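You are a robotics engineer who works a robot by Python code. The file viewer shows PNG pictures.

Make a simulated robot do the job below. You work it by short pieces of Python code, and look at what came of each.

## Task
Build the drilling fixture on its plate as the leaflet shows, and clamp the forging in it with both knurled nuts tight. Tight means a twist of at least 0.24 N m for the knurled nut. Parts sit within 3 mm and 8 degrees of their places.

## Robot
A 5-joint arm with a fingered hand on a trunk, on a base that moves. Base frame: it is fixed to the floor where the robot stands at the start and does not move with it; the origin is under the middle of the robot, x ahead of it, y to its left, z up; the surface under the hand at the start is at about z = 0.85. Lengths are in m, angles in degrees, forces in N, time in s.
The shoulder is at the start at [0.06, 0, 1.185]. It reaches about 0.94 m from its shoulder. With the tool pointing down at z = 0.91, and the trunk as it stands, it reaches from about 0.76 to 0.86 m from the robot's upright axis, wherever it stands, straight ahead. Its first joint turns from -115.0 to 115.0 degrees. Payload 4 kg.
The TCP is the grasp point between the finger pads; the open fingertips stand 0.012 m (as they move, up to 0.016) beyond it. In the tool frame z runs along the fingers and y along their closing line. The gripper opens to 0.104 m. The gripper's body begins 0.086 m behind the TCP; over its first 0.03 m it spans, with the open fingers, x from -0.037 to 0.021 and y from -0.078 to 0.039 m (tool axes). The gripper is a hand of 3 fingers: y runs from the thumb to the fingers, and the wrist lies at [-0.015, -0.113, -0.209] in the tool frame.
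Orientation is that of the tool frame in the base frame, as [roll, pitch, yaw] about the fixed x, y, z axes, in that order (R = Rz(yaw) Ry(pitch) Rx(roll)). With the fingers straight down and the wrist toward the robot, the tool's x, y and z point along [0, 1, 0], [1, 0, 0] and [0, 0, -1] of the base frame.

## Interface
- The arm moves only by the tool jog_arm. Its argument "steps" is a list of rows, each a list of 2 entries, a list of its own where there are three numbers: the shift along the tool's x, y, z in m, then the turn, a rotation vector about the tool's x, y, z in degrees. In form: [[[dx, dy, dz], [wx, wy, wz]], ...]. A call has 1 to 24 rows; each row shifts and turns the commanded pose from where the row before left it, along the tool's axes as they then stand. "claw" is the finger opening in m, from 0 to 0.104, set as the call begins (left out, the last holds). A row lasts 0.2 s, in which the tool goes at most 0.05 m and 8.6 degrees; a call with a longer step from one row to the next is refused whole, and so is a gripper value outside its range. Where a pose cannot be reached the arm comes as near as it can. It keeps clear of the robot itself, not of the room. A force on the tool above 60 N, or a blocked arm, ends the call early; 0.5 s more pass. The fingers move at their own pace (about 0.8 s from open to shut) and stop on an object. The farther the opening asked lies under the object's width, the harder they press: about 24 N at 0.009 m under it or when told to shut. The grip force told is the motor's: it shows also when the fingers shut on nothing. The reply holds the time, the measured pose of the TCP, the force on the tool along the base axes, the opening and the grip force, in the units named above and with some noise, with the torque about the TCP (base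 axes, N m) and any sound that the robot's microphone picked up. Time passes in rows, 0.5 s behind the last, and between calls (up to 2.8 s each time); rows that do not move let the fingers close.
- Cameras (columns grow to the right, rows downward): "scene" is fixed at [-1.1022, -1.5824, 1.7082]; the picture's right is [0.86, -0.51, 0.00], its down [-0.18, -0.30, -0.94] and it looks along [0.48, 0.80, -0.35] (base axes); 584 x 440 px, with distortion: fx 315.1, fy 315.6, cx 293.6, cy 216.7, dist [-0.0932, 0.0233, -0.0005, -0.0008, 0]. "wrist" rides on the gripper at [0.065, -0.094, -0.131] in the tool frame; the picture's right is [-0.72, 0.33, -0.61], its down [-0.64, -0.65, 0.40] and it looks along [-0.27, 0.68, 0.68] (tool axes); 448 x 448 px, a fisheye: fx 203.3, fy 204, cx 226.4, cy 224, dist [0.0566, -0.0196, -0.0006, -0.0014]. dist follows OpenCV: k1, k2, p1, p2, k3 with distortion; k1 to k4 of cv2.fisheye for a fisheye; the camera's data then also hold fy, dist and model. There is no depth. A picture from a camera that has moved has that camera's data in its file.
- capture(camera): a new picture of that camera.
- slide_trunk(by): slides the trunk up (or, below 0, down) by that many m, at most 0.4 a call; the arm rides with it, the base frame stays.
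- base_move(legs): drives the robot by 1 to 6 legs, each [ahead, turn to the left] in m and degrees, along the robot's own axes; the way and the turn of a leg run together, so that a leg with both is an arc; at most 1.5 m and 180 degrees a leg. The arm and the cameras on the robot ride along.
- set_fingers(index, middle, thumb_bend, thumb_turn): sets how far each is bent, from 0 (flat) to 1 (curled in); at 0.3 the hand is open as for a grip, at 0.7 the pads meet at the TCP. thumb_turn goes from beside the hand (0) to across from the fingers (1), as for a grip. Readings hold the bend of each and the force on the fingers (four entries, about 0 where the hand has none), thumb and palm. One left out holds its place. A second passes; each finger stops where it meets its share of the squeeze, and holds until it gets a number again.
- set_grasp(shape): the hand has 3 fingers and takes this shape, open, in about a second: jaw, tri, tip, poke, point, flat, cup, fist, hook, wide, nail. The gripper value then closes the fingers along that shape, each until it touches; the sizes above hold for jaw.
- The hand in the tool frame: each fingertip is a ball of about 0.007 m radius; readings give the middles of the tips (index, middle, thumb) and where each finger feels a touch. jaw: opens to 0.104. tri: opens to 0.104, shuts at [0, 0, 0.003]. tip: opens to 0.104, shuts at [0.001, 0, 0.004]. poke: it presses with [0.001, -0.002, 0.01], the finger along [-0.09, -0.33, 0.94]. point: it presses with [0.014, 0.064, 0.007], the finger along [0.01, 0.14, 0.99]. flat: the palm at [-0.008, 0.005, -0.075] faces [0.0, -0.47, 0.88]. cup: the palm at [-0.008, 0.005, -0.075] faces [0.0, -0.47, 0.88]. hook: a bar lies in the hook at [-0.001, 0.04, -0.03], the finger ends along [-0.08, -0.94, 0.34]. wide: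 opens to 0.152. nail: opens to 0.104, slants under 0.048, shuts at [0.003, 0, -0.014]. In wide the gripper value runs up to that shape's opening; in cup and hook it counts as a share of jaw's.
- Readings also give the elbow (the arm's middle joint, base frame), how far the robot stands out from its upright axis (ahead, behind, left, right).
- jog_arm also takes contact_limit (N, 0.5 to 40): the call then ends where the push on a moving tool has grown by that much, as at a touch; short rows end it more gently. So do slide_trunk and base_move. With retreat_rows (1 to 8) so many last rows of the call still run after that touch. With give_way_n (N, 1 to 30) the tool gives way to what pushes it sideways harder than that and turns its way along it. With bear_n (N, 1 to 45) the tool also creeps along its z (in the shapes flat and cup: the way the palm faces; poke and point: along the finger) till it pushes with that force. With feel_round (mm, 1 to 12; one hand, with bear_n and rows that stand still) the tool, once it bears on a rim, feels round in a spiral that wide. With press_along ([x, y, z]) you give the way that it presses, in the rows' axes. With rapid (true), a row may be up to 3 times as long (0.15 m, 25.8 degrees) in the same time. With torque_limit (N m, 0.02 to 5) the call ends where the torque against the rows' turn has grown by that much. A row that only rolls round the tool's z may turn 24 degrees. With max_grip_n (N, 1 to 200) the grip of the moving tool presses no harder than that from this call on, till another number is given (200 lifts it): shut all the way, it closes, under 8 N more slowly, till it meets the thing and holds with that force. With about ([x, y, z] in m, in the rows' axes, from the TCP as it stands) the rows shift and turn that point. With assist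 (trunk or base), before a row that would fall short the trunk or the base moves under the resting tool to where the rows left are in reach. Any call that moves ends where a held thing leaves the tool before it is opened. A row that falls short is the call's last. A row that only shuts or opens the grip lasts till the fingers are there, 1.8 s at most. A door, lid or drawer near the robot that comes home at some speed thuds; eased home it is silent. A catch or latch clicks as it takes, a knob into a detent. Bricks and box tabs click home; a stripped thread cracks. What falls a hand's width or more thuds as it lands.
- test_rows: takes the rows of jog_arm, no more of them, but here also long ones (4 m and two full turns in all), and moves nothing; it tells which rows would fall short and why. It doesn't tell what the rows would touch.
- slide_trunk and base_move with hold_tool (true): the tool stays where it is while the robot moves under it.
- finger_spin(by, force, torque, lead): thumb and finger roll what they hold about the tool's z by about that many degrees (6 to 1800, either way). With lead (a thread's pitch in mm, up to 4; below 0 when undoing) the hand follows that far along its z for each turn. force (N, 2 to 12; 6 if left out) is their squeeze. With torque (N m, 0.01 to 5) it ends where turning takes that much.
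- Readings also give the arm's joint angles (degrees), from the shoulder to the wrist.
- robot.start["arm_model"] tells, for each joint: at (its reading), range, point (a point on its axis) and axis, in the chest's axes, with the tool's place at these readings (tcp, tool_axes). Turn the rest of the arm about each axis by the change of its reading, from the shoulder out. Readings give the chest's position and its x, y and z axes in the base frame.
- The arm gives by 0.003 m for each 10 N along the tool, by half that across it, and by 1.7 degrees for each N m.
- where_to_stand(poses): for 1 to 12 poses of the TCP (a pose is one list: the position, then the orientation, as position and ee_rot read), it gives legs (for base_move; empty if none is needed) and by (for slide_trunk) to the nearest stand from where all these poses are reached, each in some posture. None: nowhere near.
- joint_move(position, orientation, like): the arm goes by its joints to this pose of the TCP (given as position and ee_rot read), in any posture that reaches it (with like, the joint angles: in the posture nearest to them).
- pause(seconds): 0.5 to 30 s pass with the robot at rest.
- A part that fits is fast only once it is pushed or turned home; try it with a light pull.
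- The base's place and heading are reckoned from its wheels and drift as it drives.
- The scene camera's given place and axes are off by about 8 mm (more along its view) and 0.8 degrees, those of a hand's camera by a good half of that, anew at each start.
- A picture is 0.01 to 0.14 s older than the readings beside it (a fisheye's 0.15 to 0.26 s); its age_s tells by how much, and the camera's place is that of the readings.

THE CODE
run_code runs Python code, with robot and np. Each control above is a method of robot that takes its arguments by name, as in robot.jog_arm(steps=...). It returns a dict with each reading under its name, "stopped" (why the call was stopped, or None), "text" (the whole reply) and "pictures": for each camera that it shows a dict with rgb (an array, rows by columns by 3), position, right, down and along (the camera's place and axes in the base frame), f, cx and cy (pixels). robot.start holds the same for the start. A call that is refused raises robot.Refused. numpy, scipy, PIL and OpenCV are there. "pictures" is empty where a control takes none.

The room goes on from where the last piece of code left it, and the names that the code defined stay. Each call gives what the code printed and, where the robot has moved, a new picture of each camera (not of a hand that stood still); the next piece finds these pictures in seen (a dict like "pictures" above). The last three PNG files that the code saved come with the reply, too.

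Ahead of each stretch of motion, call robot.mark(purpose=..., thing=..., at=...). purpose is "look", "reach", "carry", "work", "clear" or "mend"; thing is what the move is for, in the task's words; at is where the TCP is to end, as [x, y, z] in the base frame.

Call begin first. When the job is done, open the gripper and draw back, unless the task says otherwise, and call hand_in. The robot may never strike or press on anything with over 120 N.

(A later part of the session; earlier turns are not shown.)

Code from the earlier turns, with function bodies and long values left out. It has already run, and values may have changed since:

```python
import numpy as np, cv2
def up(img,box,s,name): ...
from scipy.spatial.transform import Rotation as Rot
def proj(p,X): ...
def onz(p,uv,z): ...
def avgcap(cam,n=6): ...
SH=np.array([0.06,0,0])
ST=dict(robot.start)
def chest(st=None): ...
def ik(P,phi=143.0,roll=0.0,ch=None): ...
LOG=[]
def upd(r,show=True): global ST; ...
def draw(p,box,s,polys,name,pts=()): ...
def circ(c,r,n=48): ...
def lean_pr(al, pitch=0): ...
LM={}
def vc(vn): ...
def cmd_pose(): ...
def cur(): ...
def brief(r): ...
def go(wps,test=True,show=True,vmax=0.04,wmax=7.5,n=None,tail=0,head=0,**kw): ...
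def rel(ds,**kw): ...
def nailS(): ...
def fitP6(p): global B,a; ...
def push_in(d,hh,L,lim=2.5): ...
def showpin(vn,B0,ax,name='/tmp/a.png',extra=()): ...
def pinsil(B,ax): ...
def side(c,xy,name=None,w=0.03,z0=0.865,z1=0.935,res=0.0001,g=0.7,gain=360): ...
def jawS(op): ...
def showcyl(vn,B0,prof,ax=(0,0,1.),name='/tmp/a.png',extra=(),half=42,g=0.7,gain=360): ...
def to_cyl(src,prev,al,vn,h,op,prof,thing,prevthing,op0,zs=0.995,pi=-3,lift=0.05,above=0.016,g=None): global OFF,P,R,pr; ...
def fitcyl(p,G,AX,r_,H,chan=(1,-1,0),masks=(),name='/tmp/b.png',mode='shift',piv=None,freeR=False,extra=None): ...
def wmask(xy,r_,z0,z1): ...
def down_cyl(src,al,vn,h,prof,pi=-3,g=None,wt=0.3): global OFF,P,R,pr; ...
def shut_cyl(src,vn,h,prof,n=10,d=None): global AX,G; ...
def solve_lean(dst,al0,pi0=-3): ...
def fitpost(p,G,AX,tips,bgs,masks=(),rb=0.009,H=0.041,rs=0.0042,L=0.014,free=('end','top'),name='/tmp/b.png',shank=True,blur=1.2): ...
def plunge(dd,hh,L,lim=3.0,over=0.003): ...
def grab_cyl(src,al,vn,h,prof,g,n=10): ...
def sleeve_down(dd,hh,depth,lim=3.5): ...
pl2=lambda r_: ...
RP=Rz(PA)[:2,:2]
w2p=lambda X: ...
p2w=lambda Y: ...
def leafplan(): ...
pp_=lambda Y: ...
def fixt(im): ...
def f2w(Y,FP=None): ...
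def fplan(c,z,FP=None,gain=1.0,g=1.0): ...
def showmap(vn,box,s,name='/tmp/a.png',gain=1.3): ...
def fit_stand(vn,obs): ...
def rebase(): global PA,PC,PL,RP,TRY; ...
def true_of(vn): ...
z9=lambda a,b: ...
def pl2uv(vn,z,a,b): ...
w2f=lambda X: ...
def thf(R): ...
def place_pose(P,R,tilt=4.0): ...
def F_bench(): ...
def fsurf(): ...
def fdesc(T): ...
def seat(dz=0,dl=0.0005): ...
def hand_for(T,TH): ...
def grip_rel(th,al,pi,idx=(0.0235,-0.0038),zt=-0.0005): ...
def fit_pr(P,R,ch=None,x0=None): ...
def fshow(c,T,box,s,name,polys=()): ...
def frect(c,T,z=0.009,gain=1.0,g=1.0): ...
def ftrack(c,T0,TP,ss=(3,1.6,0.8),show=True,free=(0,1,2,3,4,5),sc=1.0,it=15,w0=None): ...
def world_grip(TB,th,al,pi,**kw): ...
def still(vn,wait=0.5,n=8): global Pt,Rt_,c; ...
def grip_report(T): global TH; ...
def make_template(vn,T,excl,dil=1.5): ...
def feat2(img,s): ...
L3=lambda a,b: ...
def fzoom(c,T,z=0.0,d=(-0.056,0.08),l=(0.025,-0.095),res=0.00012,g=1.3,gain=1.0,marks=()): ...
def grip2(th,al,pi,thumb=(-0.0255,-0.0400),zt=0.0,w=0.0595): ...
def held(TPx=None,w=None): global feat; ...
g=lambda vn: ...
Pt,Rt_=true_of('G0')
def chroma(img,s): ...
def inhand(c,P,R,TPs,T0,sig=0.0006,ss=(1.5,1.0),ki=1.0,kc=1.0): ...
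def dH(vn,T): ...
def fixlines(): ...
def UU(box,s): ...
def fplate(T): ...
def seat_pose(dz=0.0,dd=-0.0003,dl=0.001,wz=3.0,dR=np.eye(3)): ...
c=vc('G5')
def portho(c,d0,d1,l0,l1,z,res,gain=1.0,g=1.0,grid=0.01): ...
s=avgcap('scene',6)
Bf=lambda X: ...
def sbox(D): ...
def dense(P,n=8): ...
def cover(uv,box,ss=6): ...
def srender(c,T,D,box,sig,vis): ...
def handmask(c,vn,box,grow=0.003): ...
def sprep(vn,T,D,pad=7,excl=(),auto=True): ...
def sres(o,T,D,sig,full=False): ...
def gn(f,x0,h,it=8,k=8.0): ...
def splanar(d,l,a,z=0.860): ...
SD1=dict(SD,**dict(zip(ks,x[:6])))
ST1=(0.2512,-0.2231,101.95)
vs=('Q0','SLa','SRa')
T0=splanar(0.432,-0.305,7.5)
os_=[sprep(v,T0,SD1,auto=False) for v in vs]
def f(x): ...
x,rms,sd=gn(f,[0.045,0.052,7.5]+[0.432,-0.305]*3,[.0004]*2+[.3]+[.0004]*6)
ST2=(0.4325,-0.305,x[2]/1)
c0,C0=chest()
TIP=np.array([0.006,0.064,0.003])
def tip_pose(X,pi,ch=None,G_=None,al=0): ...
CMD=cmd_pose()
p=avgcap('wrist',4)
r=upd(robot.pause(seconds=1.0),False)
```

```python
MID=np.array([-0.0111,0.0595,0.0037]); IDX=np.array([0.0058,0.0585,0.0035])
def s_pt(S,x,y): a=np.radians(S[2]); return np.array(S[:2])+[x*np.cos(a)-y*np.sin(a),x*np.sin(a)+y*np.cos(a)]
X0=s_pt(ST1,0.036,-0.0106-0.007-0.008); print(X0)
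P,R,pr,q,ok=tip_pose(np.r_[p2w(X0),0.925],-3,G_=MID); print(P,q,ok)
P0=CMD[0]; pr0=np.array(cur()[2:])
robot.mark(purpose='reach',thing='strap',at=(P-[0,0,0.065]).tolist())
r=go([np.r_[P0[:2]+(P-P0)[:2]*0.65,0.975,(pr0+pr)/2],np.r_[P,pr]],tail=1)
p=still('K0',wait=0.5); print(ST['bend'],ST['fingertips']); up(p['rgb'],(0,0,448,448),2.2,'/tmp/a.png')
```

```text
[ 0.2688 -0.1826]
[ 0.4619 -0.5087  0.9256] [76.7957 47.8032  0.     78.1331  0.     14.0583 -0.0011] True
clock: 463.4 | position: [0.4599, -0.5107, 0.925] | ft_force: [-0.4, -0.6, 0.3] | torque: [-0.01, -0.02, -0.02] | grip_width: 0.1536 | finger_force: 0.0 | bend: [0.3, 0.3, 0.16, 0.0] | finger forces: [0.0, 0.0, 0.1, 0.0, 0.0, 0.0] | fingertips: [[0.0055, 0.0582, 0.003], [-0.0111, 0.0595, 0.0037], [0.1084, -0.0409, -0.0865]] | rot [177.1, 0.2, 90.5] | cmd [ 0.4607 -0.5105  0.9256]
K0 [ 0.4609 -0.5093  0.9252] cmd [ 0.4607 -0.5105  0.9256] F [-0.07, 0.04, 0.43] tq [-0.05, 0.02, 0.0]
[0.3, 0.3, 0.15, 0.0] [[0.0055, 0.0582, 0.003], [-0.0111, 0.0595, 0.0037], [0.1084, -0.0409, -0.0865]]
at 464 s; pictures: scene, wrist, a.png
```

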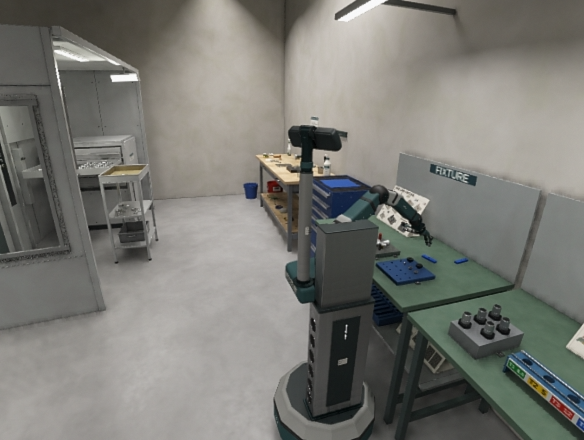

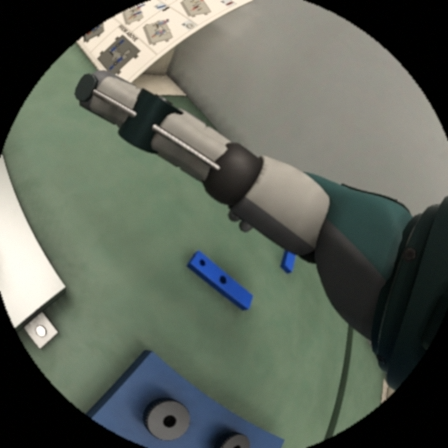

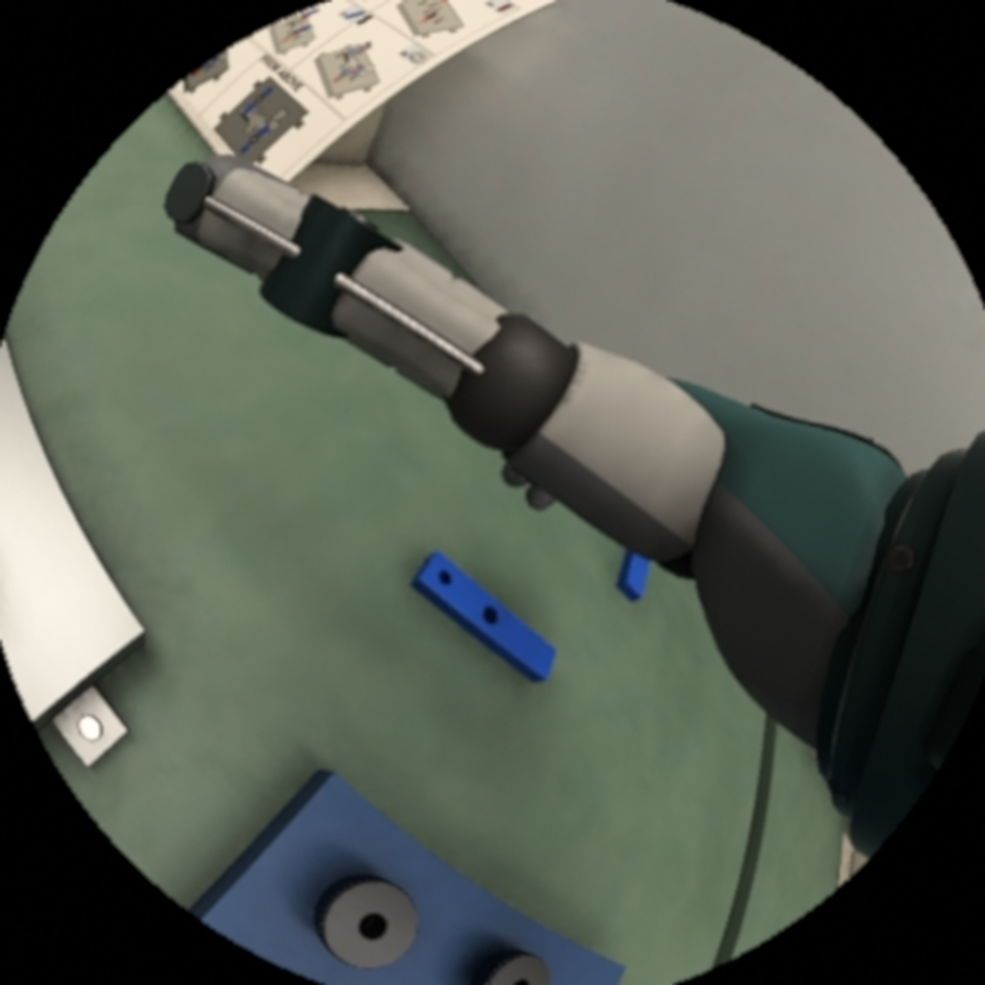

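```python
def sfit(vn,S0,D=None,sig=1.3,excl=(),dims=False,z=0.860,show=None):
    D=D or SD1; x=np.array(S0,float)
    for rep,(sg,pad) in enumerate(((3.0,12),(sig,7))):
        o=sprep(vn,splanar(*x[:3],z),D,pad=pad,excl=excl)
        if rep==0: o=dict(o,y=cv2.GaussianBlur(o['y'],(0,0),2.5))
        x,rms,sd=gn(lambda x:sres(o,splanar(*x,z),D,sg),x,[.0003,.0003,.3])
    if dims:
        ks=['lh','lt','w','t','r1','r2']; y,rms,sd=gn(lambda y:sres(o,splanar(*y[:3],z),dict(D,**dict(zip(ks,y[4:]))),y[3]),np.r_[x,sig,[D[k] for k in ks]],[.0003,.0003,.3,.05]+[.0002]*6); print(y[:4].round(4),dict(zip(ks,(y[4:]*1e3).round(1))))
    print('strap',(x*[1e3,1e3,1]).round(1),'rms %.1f'%rms)
    if show: sshow(vn,splanar(*x,z),D,show)
    return tuple(x)
def slines(T,D):
    V=T[0]+sbox(D)@T[1].T; return [(np.r_[dense(V[:4]),V[:1]],(255,255,0)),(np.r_[dense(V[4:]),V[4:5]],(255,128,0))]+[(T[0]+circ(np.array([x,0,0.]),r_)@T[1].T,(255,255,0)) for x,r_ in((0,D['r1']),(D['hh'],D['r2']))]
def sshow(vn,T,D,name,extra=(),pad=25):
    c=vc(vn); uv=proj(c,T[0]+sbox(D)@T[1].T); box=tuple(np.r_[uv.min(0)-pad,uv.max(0)+pad].astype(int).clip(0,448)); q=dict(c); q['rgb']=np.clip((c['rgbf']/255)**.75*290,0,255).astype(np.uint8)
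    draw(q,box,min(1000/(box[2]-box[0]),1000/(box[3]-box[1])),slines(T,D)+list(extra),name)
S1=sfit('K0',ST1,dims=True,show='/tmp/a.png')
def arc_wps(S,a0,a1,n,xc=0.034,piv=-0.050,z=0.8595):
    C=s_pt(S,piv,0); out=[]
    for a in np.linspace(a0,a1,n):
        X=s_pt((*C,S[2]+a),xc-piv,-0.0176); P,R,pr,q,ok=tip_pose(np.r_[p2w(X),z],-3,G_=MID); out.append(np.r_[P,pr])
    return out
W=arc_wps(S1,-5,0,2); OFF=np.array([0,0.0005,0.0])
r=go([W[0]+[0,0,0.025,0,0],W[0]+[0,0,0.004,0,0]],vmax=0.025)
robot.mark(purpose='work',thing='strap',at=arc_wps(S1,51,51,1)[0][:3].tolist())
r=go(arc_wps(S1,-2,36,5),vmax=0.008,contact_limit=6)
p=still('K1'); C=s_pt(S1,-0.05,0); Sg=(*s_pt((*C,S1[2]+36),0.05,0),S1[2]+36); print(Sg); S1b=sfit('K1',Sg,show='/tmp/b.png')
```

```text
[  0.2496  -0.2231 101.7644   1.4092] {'lh': np.float64(46.0), 'lt': np.float64(52.2), 'w': np.float64(21.7), 't': np.float64(11.0), 'r1': np.float64(5.5), 'r2': np.float64(3.7)}
strap [ 249.7 -223.1  101.8] rms 2.8
clock: 465.7 | position: [0.461, -0.5115, 0.8701] | ft_force: [-1.2, 1.5, 8.0] | torque: [-0.05, -0.46, 0.06] | grip_width: 0.1541 | finger_force: 4.8 | bend: [0.3, 0.29, 0.13, 0.0] | finger forces: [0.0, 10.3, 0.0, 0.0, 0.0, 0.0] | fingertips: [[0.0055, 0.0582, 0.003], [-0.0112, 0.0597, 0.004], [0.1081, -0.0418, -0.0875]] | touch: [-, [-0.0079, 0.0635, 0.0109], -] | rot [176.1, 0.2, 90.6] | cmd [ 0.4597 -0.5125  0.8641]
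clock: 468.7 | position: [0.3996, -0.5122, 0.86] | ft_force: [0.7, -1.1, -0.2] | torque: [0.01, 0.03, -0.01] | grip_width: 0.1546 | finger_force: 0.0 | bend: [0.3, 0.3, 0.11, 0.0] | finger forces: [0.1, 0.0, 0.0, 0.0, 0.0, 0.1] | fingertips: [[0.0061, 0.0595, 0.003], [-0.0107, 0.0589, 0.004], [0.1081, -0.042, -0.0883]] | rot [177.0, -0.1, 90.1] | cmd [ 0.3997 -0.5136  0.86  ]
K1 [ 0.3996 -0.5124  0.8592] cmd [ 0.3997 -0.5136  0.86  ] F [0.17, -0.08, -0.06] tq [-0.01, 0.02, 0.0]
(np.float64(0.22290915043183737), np.float64(-0.23844471768725928), np.float64(137.77770936810384))
strap [ 220.4 -252.6  122.4] rms 1.0
at 469 s; pictures: scene, wrist, a.png, b.png
```

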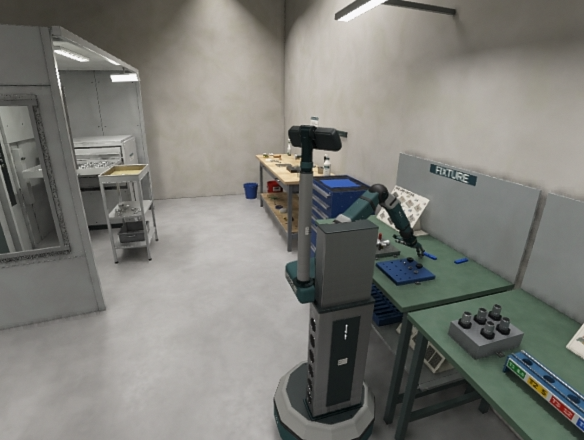

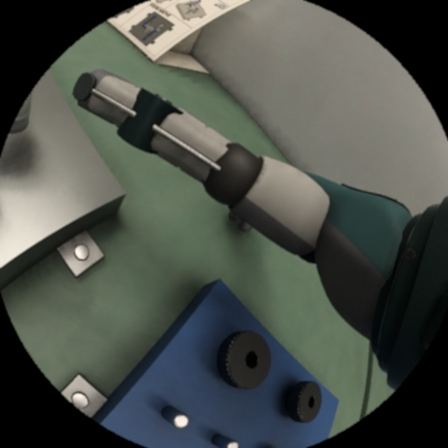

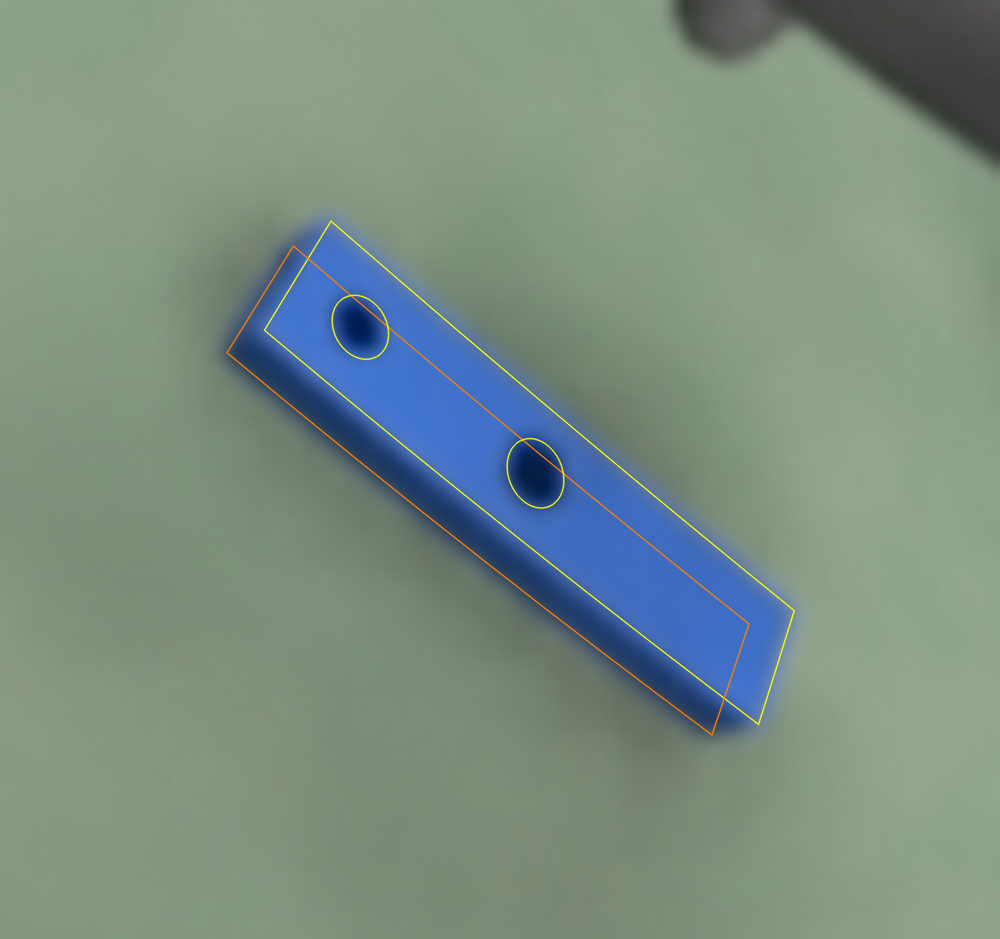

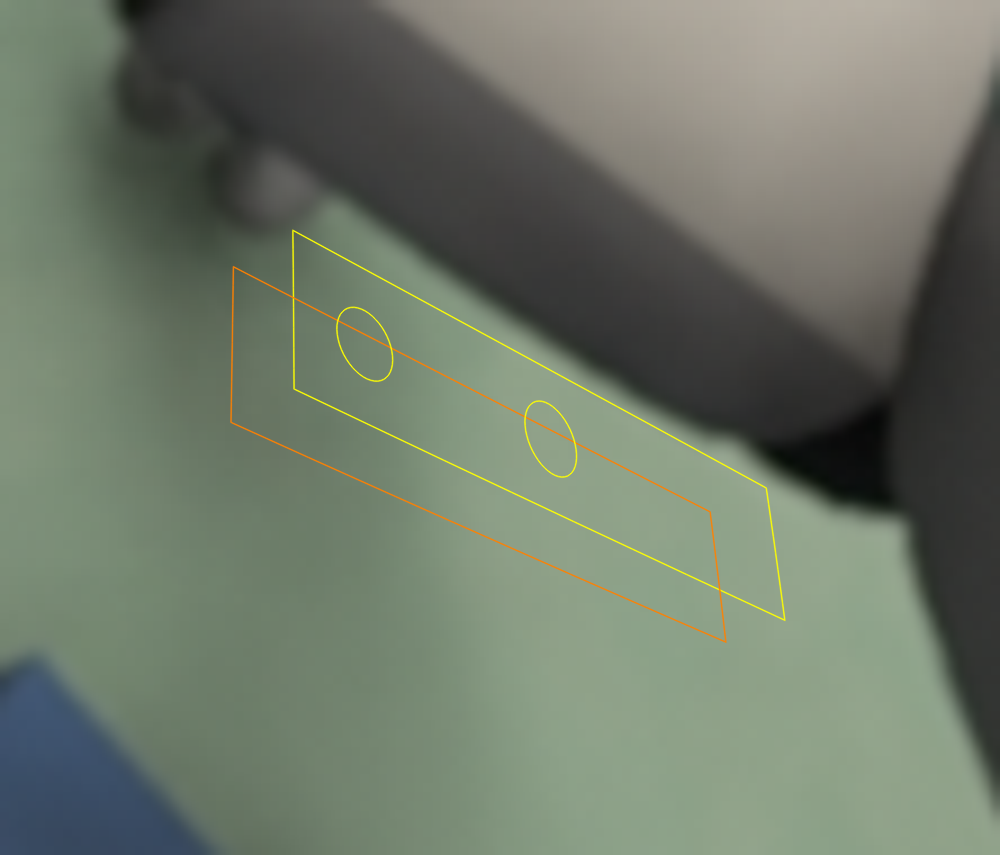

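```python
s2=avgcap('scene',8); up(np.vstack([s['rgb'][235:285,395:485],s2['rgb'][235:285,395:485]]),(0,0,90,100),10,'/tmp/a.png')
q=dict(c); q['rgb']=np.clip((c['rgbf']/255)**.6*300,0,255).astype(np.uint8); draw(q,(190,150,390,330),5,slines(splanar(*S1),SD1),'/tmp/b.png')
for l_ in LOG[-4:]: 
    P_=np.array(l_['position']); R_=Rot.from_euler('xyz',l_['ee_rot'],degrees=True).as_matrix(); X=P_+np.array(l_['fingertips'])@R_.T; print(l_['clock'],w2p(X).round(4).tolist(),X[:,2].round(4))
print(W[0], w2p(W[0][:3]), S1)
```

```text
463.9 [[0.2617, -0.1693], [0.2672, -0.185], [0.1355, -0.0957]] [0.9248 0.9243 1.0088]
465.7 [[0.2631, -0.1698], [0.2688, -0.1855], [0.1344, -0.0973]] [0.871  0.8702 0.9542]
468.7 [[0.205, -0.1851], [0.2086, -0.2015], [0.077, -0.1125]] [0.8601 0.8591 0.9462]
469.2 [[0.2048, -0.1849], [0.2084, -0.2013], [0.0768, -0.1124]] [0.8598 0.8588 0.9459]
[  0.4597  -0.512    0.8601 139.9946  -0.0011] [ 0.207  -0.1907] (np.float64(0.24973055031968192), np.float64(-0.22309781128298367), np.float64(101.77770936810383))
at 469 s; pictures: a.png, b.png
```

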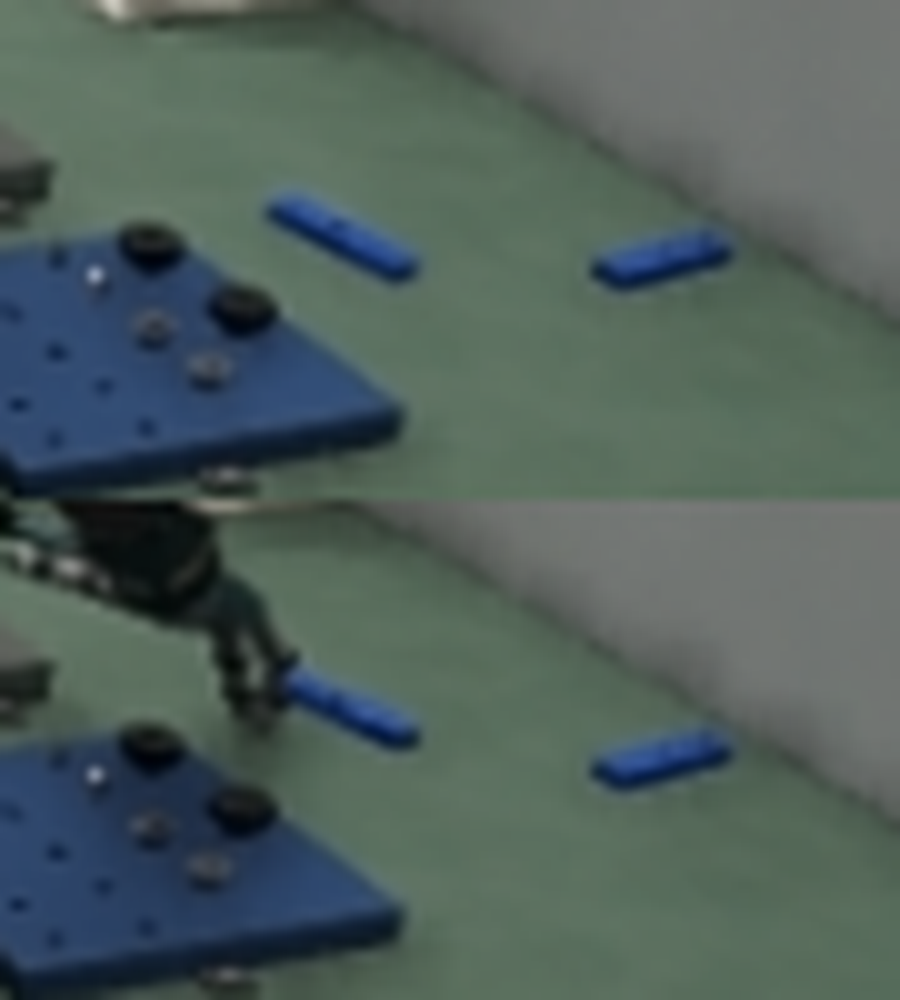

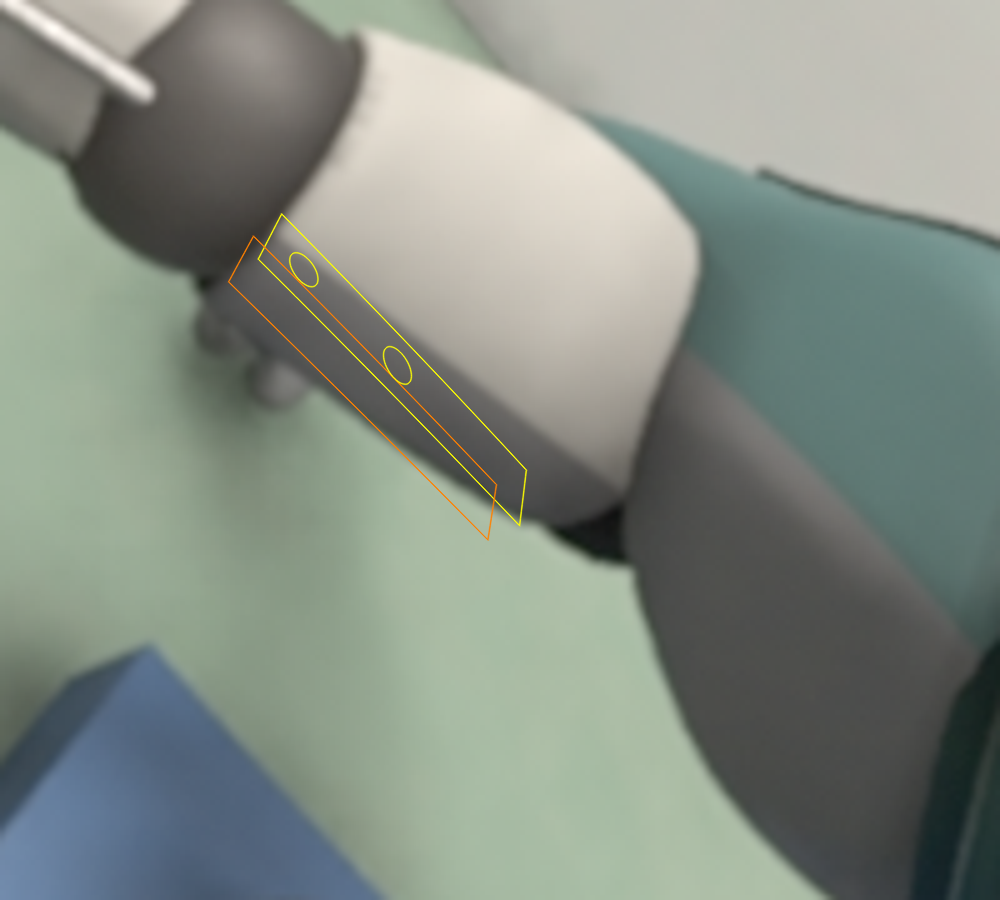

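```python
print(proj(c,Pt+np.array(ST['fingertips'])@Rt_.T).round(1))
U=UU((395,235),10)
for nm,uv,z in(('nut0',U(152,243),0.891),('nut1',U(242,308),0.891),('hole before',U(338,225),0.86),('hole after',U(336,703-500),0.86),('hole2',U(667,250),0.86),('tray TL',U(130,228),0.8715),('tray TR',U(400,405),0.8715)): print(nm,w2p(onz(s2,uv,z)).round(3))
print({k:w2p(LM[k]).round(3) for k in('n0','n1','tTL','tTR')})
q=dict(s2); q['rgb']=np.clip((s2['rgbf']/255)**.7*330,0,255).astype(np.uint8)
draw(q,(400,232,460,282),16,slines(splanar(*S1),SD1)+[(circ(LM[k],0.018),(255,0,0)) for k in('n0','n1')],'/tmp/a.png',pts=[(Pt+np.array(ST['fingertips'])@Rt_.T,(255,0,255))])
print(LOG[-3]['text'])
```

```text
[[233.5 214. ]
 [244.1 225.1]
 [ 98.2  88.2]]
nut0 [[ 0.017 -0.328]]
nut1 [[ 0.018 -0.406]]
hole before [[ 0.177 -0.294]]
hole after [[ 0.194 -0.271]]
hole2 [[ 0.342 -0.382]]
tray TL [[ 0.041 -0.278]]
tray TR [[ 0.057 -0.49 ]]
{'n0': array([ 0.089, -0.251]), 'n1': array([ 0.094, -0.331]), 'tTL': array([ 0.13, -0.21]), 'tTR': array([ 0.131, -0.431])}
clock: 465.7
position: [0.461, -0.5115, 0.8701]
ee_rot: [176.1, 0.2, 90.6]
ft_force: [-1.2, 1.5, 8.0]
torque: [-0.05, -0.46, 0.06]
grip_width: 0.1541
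finger_force: 4.8
shape: fingers
bend: [0.3, 0.29, 0.13, 0.0]
finger forces: [0.0, 10.3, 0.0, 0.0, 0.0, 0.0]
fingertips: [[0.0055, 0.0582, 0.003], [-0.0112, 0.0597, 0.004], [0.1081, -0.0418, -0.0875]]
touch: [-, [-0.0079, 0.0635, 0.0109], -]
joint angles: [77.1, 53.3, 0.0, 78.7, 0.0, 7.1, -0.3]
elbow: [0.0473, -0.5301, 1.2785]
joints allow a turn about the tool's z of: [0.0, 0.0]
trunk travel left (down, up): [-0.618, 0.372]
robot x, y, heading: [-0.2657, -0.5857, 77.5]
stands out: [0.339, 0.286, 0.326, 0.765]
chest position: [-0.2633, -0.5883, 1.1062]
chest axes: [[0.2183, 0.9759, 0.0002], [-0.9759, 0.2183, -0.0008], [-0.0008, 0.0, 1.0]]
at 469 s; pictures: a.png
```

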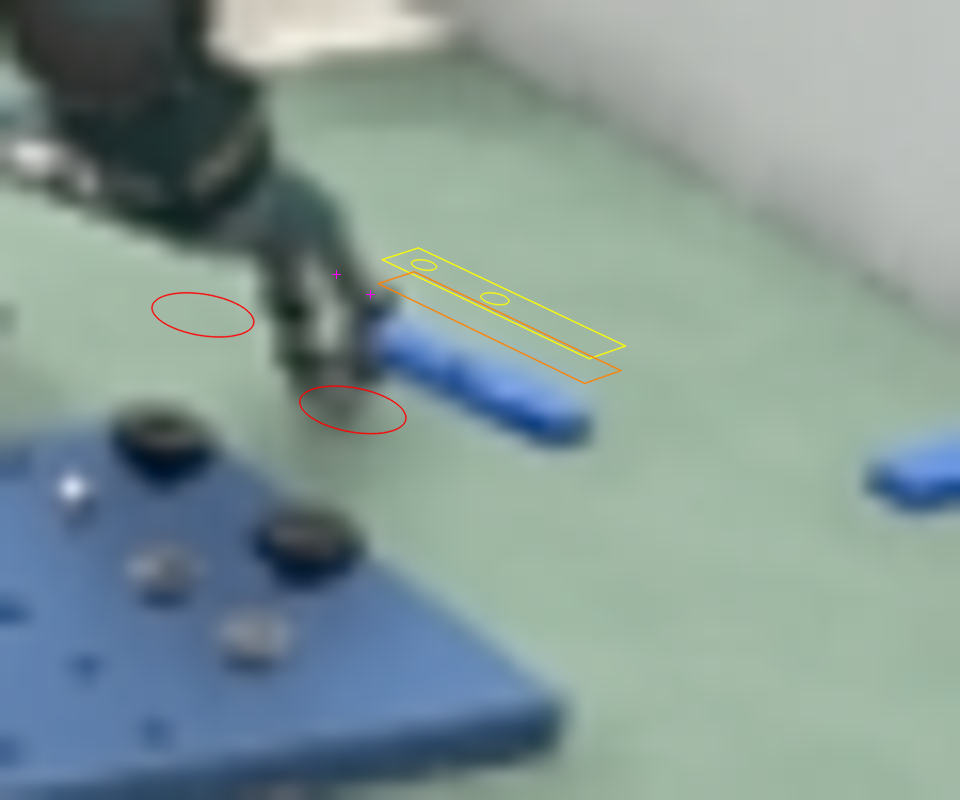

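```python
robot.mark(purpose='mend',thing='strap',at=[0.46,-0.51,0.925])
P0=CMD[0]; pr=np.array(cur()[2:])
r=go([np.r_[P0+[0.004,0,0.04],pr],np.r_[0.46,-0.51,0.925,pr]],vmax=0.025)
p=still('K2'); q=dict(c); q['rgb']=np.clip((c['rgbf']/255)**.7*300,0,255).astype(np.uint8); draw(q,(150,170,330,350),5.5,slines(splanar(*S1),SD1),'/tmp/b.png')
s3=avgcap('scene',8); up(np.vstack([s2['rgb'][235:285,395:485],s3['rgb'][235:285,395:485]]),(0,0,90,100),10,'/tmp/a.png')
```

```text
clock: 471.2 | position: [0.4592, -0.5108, 0.9257] | ft_force: [-0.6, 0.7, 0.1] | torque: [-0.01, 0.01, 0.02] | grip_width: 0.1547 | finger_force: 0.0 | bend: [0.3, 0.3, 0.11, 0.0] | finger forces: [0.1, 0.0, 0.0, 0.1, 0.0, 0.1] | fingertips: [[0.0061, 0.0595, 0.003], [-0.0107, 0.0589, 0.004], [0.1074, -0.0429, -0.0882]] | rot [177.0, -0.2, 90.2] | cmd [ 0.46   -0.5105  0.925 ]
K2 [ 0.4597 -0.5108  0.9242] cmd [ 0.46   -0.5105  0.925 ] F [0.08, -0.21, -0.25] tq [0.0, -0.02, 0.03]
at 472 s; pictures: scene, wrist, b.png, a.png
```

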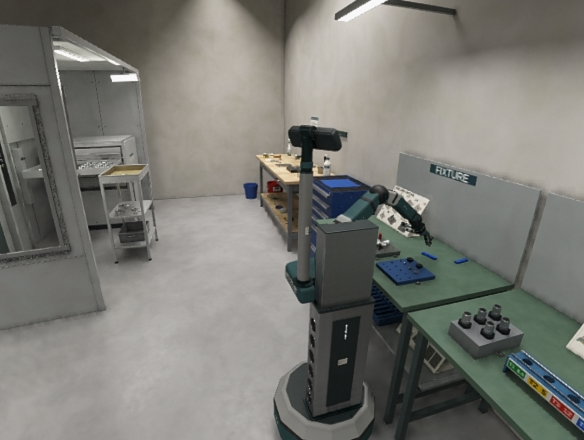

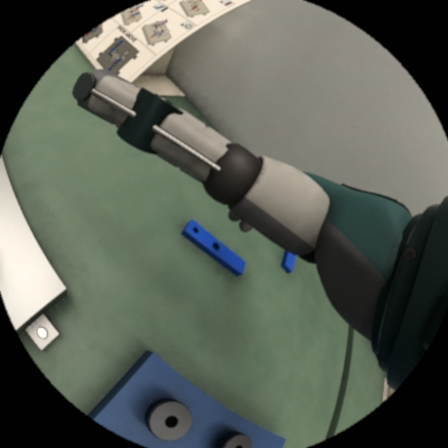

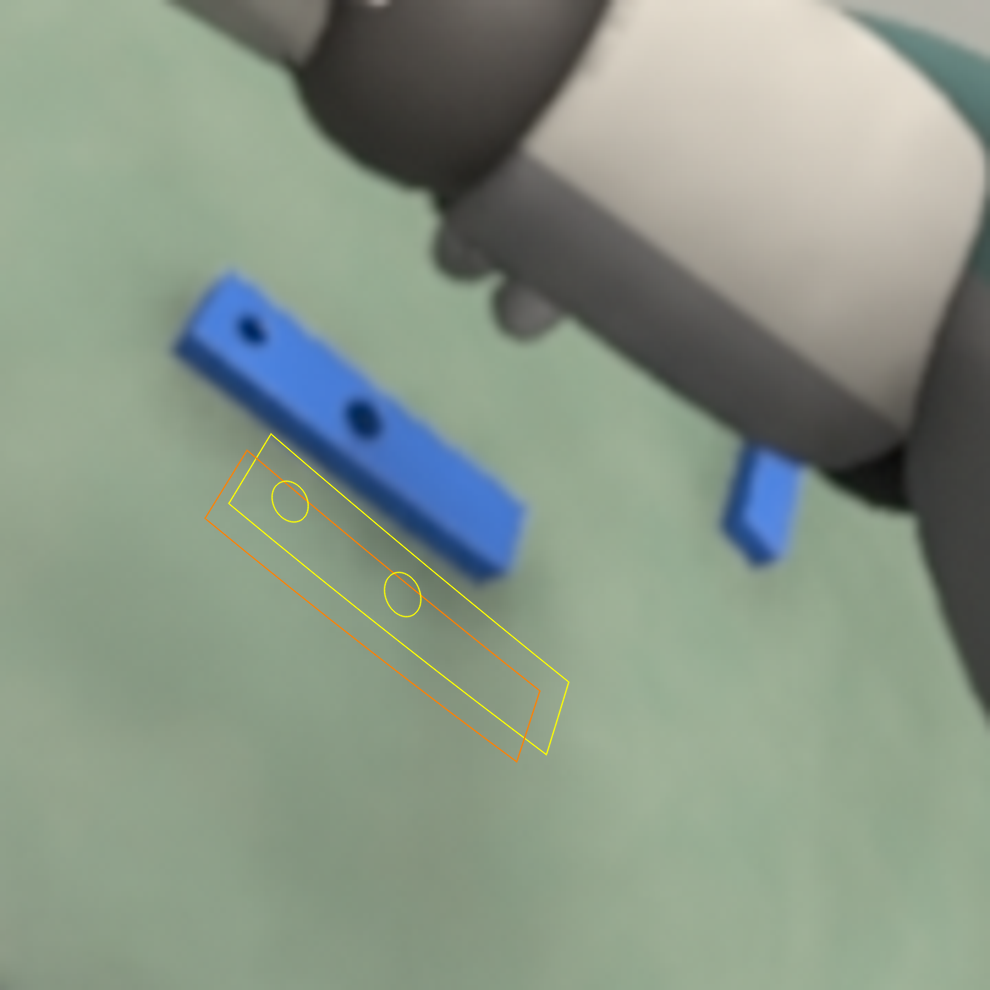

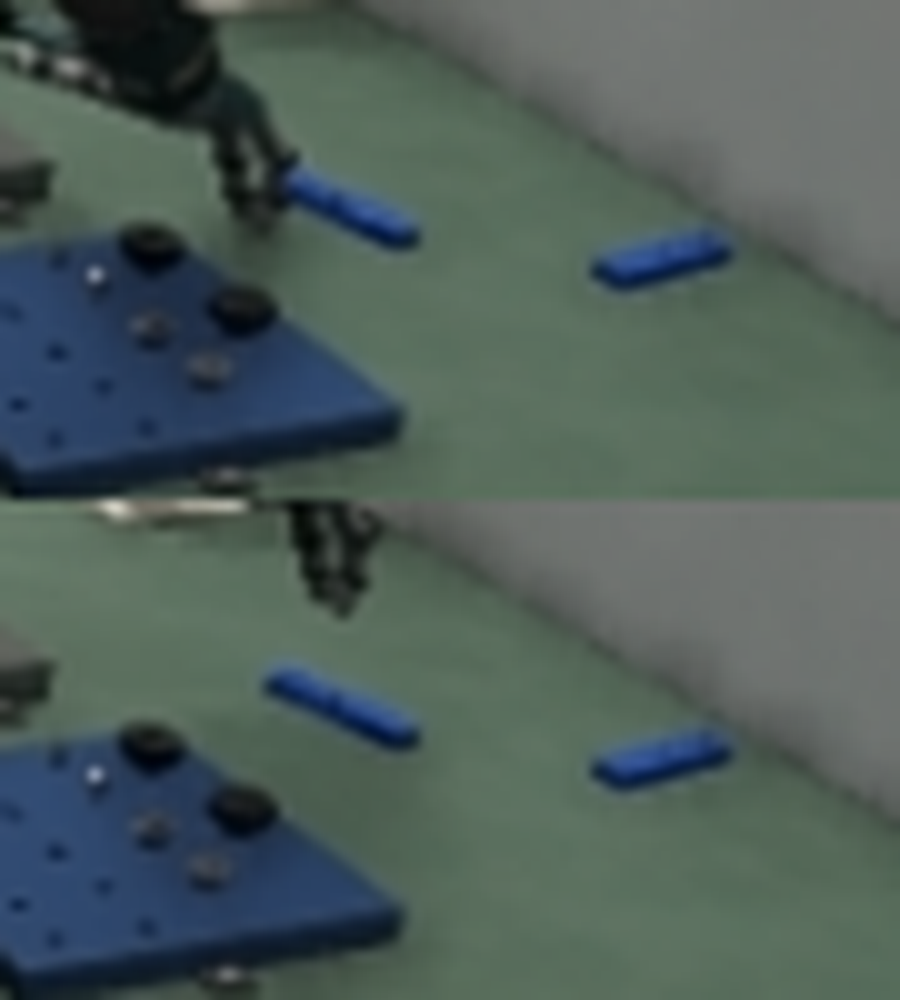

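```python
SD1.update(lh=0.0457,lt=0.052,w=0.0214,t=0.0105,r1=0.0053,r2=0.0037)
S1=sfit('K2',(0.273,-0.194,101.8),dims=True,show='/tmp/a.png')
W=arc_wps(S1,-6,0,2); print(W[0])
r=go([W[0]+[0,0,0.03,0,0],W[0]+[0,0,0.018,0,0]],vmax=0.025,tail=1)
p=still('K3',wait=0); S1=sfit('K3',S1,show='/tmp/b.png')
```

```text
[  0.2753  -0.1894 106.0438   1.43  ] {'lh': np.float64(45.7), 'lt': np.float64(51.7), 'w': np.float64(21.3), 't': np.float64(10.9), 'r1': np.float64(5.7), 'r2': np.float64(3.8)}
strap [ 275.3 -189.3  106.1] rms 3.3
[  0.4915  -0.486    0.8601 139.9946  -0.0011]
clock: 473.4 | position: [0.4915, -0.4849, 0.8773] | ft_force: [0.9, -0.8, -0.3] | torque: [-0.01, 0.03, -0.04] | grip_width: 0.1548 | finger_force: 0.0 | bend: [0.3, 0.3, 0.1, 0.0] | finger forces: [0.1, 0.0, 0.1, 0.0, 0.0, 0.0] | fingertips: [[0.0061, 0.0595, 0.003], [-0.0107, 0.0589, 0.004], [0.1074, -0.0429, -0.0882]] | rot [177.4, 0.0, 92.3] | cmd [ 0.4915 -0.4865  0.8781]
K3 [ 0.4911 -0.4856  0.8774] cmd [ 0.4915 -0.4865  0.8781] F [0.08, -0.21, -0.25] tq [-0.01, 0.03, -0.04]
strap [ 274.6 -188.8  105.9] rms 6.6
at 473 s; pictures: scene, wrist, a.png, b.png
```

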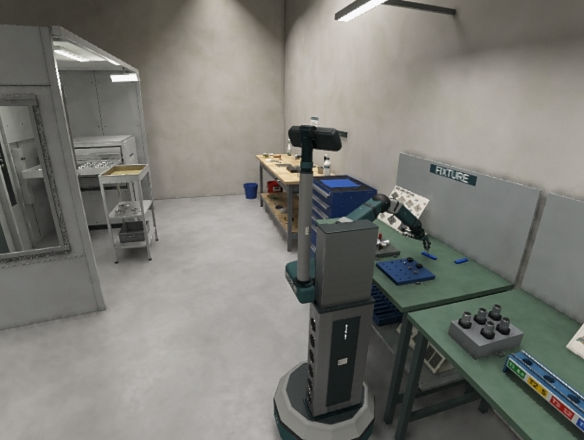

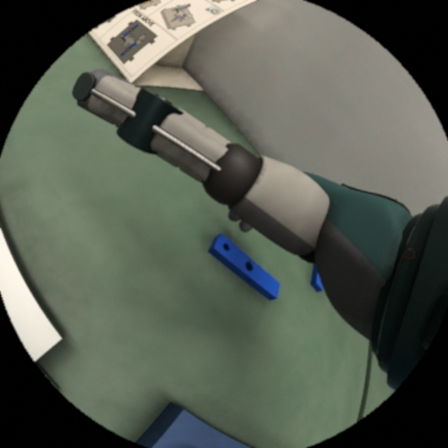

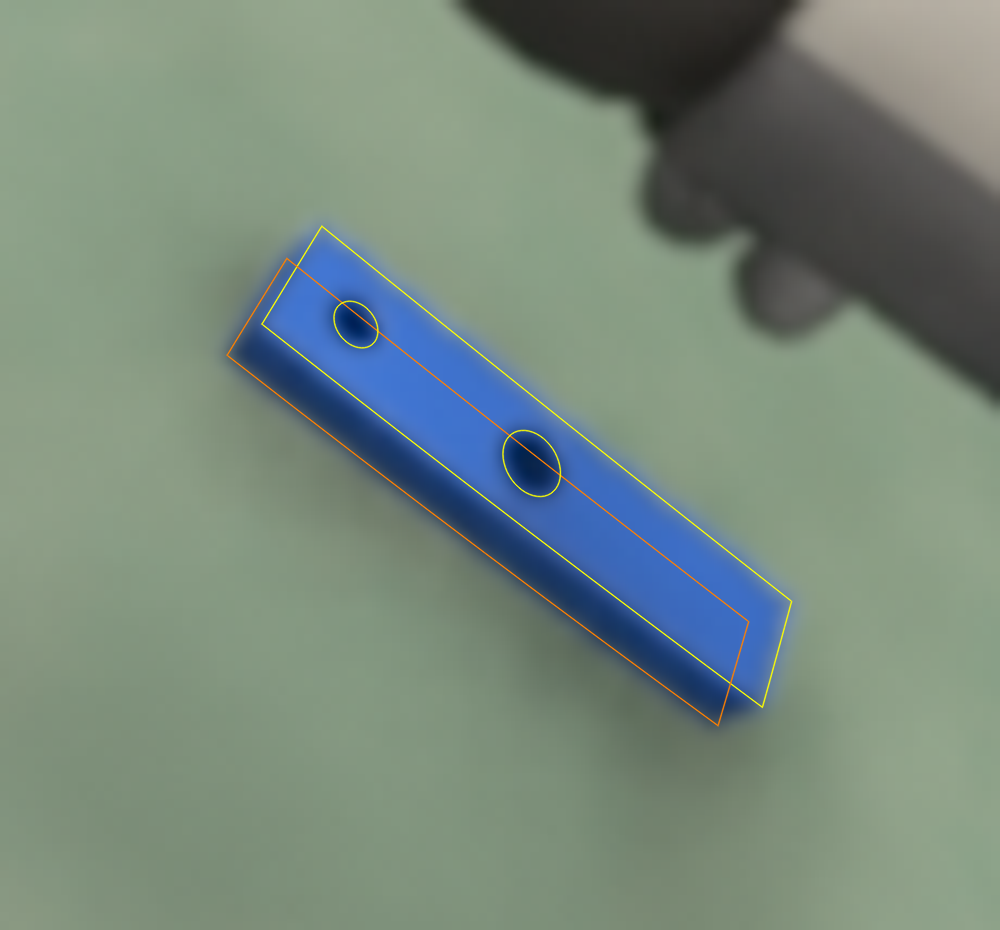

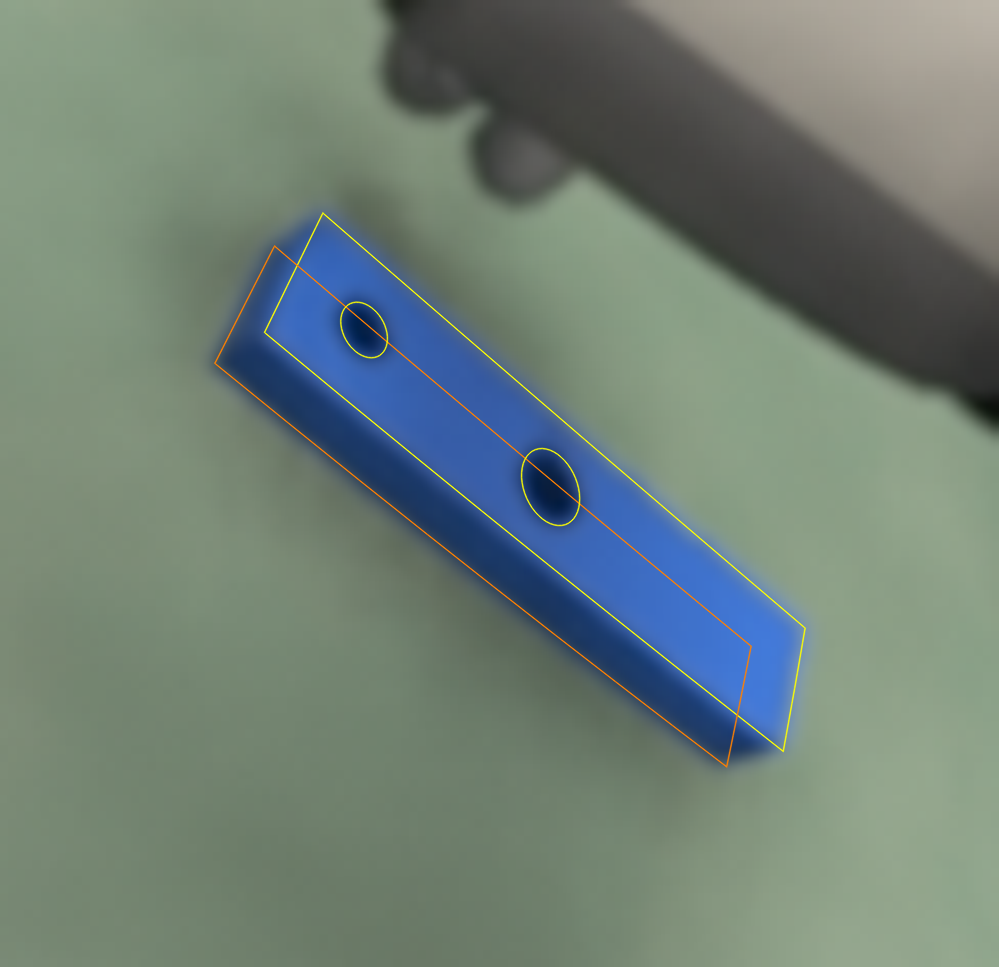

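```python
robot.mark(purpose='work',thing='strap',at=arc_wps(S1,51,51,1)[0][:3].tolist())
W=arc_wps(S1,-6,36,7); W[0][2]+=0.003
r=go(W,vmax=0.008,contact_limit=4)
p=still('K4'); C=s_pt(S1,-0.05,0); Sg=(*s_pt((*C,S1[2]+36),0.05,0),S1[2]+36); print(Sg); S1b=sfit('K4',Sg,show='/tmp/b.png')
```

```text
clock: 477.2 | position: [0.4288, -0.4911, 0.8603] | ft_force: [-0.7, 0.1, 0.2] | torque: [0.01, -0.03, -0.03] | grip_width: 0.1551 | finger_force: 0.1 | bend: [0.3, 0.31, 0.1, 0.0] | finger forces: [0.1, 0.0, 0.0, 0.0, 0.0, 0.1] | fingertips: [[0.0061, 0.0595, 0.003], [-0.0134, 0.0593, 0.002], [0.1074, -0.0429, -0.0882]] | rot [177.1, 0.1, 92.2] | cmd [ 0.4297 -0.491   0.8601]
K4 [ 0.4291 -0.4903  0.8592] cmd [ 0.4297 -0.491   0.8601] F [-0.32, -0.01, -0.11] tq [0.02, 0.02, -0.01]
(np.float64(0.24895265156219465), np.float64(-0.20609494629127428), np.float64(141.9445951972259))
strap [ 248.4 -205.1  149.2] rms 9.8
at 478 s; pictures: scene, wrist, b.png
```

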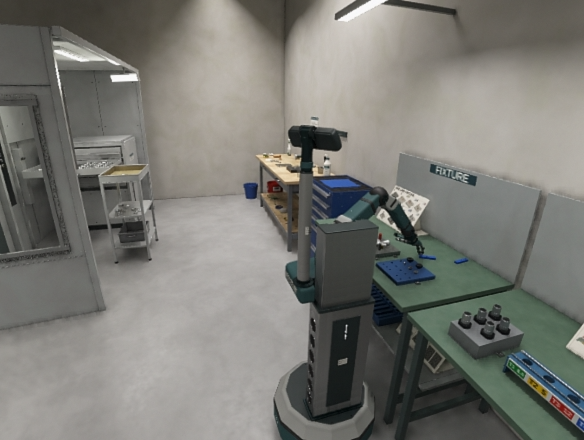

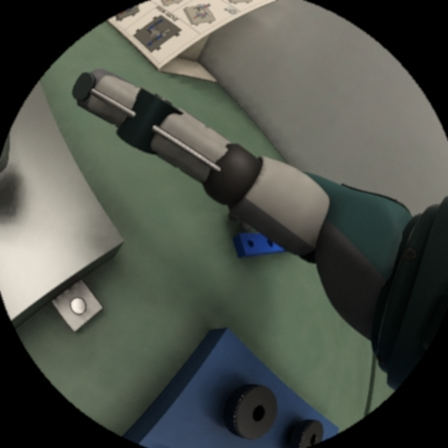

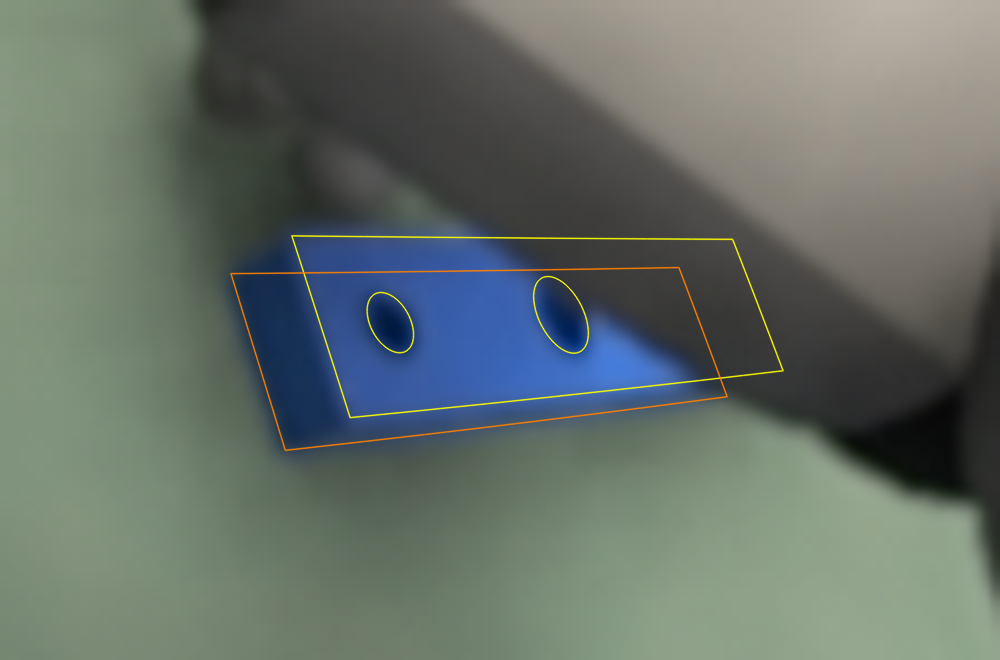

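```python
a=np.radians(243); d=np.r_[RP@[np.cos(a),np.sin(a)],0]*0.009
r=rel([d/3]*3,contact_limit=4)
P,R,pr,q,ok=tip_pose(np.r_[p2w(ST2[:2]),0.895],-17,G_=MID); print(P,q,ok)
robot.mark(purpose='reach',thing='strap',at=(P-[0,0,0.03]).tolist())
P0=CMD[0]; pr0=np.array(cur()[2:])
r=go([np.r_[P0+[0.002,0.003,0.022],pr0],np.r_[P0[:2]+(P-P0)[:2]*0.5,0.905,(pr0+pr)/2],np.r_[P,pr]],tail=1)
p=still('K5'); up(p['rgb'],(0,0,448,448),2.2,'/tmp/a.png')
S2=sfit('K5',(0.432,-0.3055,7.1),show='/tmp/b.png'); S1c=sfit('K5',(0.245,-0.21,156.5),show='/tmp/c.png')
```

```text
clock: 478.8 | position: [0.4231, -0.4974, 0.8588] | ft_force: [-0.3, 0.4, 0.7] | torque: [-0.01, 0.02, 0.0] | grip_width: 0.1551 | finger_force: 0.1 | bend: [0.3, 0.31, 0.09, 0.0] | finger forces: [0.0, 0.4, 0.1, 0.0, 0.1, 0.0] | fingertips: [[0.0061, 0.0595, 0.003], [-0.0107, 0.0585, 0.0032], [0.1074, -0.0429, -0.0882]] | touch: [-, [-0.0161, 0.0543, 0.004], -] | rot [177.2, 0.2, 91.7] | cmd [ 0.4238 -0.4978  0.8601]
[ 0.5951 -0.6573  0.8811] [87.0142 77.2284  0.     34.479   0.     14.2872 -0.0009] True
clock: 481.9 | position: [0.5934, -0.6584, 0.8798] | ft_force: [0.4, -0.2, -0.7] | torque: [0.03, 0.0, -0.01] | grip_width: 0.1551 | finger_force: 0.1 | bend: [0.3, 0.3, 0.09, 0.01] | finger forces: [0.1, 0.1, 0.0, 0.0, 0.0, 0.0] | fingertips: [[0.0061, 0.0595, 0.003], [-0.0117, 0.0588, 0.0038], [0.1074, -0.0429, -0.0882]] | rot [163.2, -0.1, 80.4] | cmd [ 0.5951 -0.6578  0.8812]
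K5 [ 0.594  -0.6574  0.8808] cmd [ 0.5951 -0.6578  0.8812] F [-0.25, -0.14, 0.1] tq [0.0, -0.03, -0.02]
strap [ 430.9 -306.8    7.1] rms 5.0
strap [ 245.3 -207.9  154.3] rms 4.6
at 482 s; pictures: scene, wrist, a.png, b.png, c.png
```

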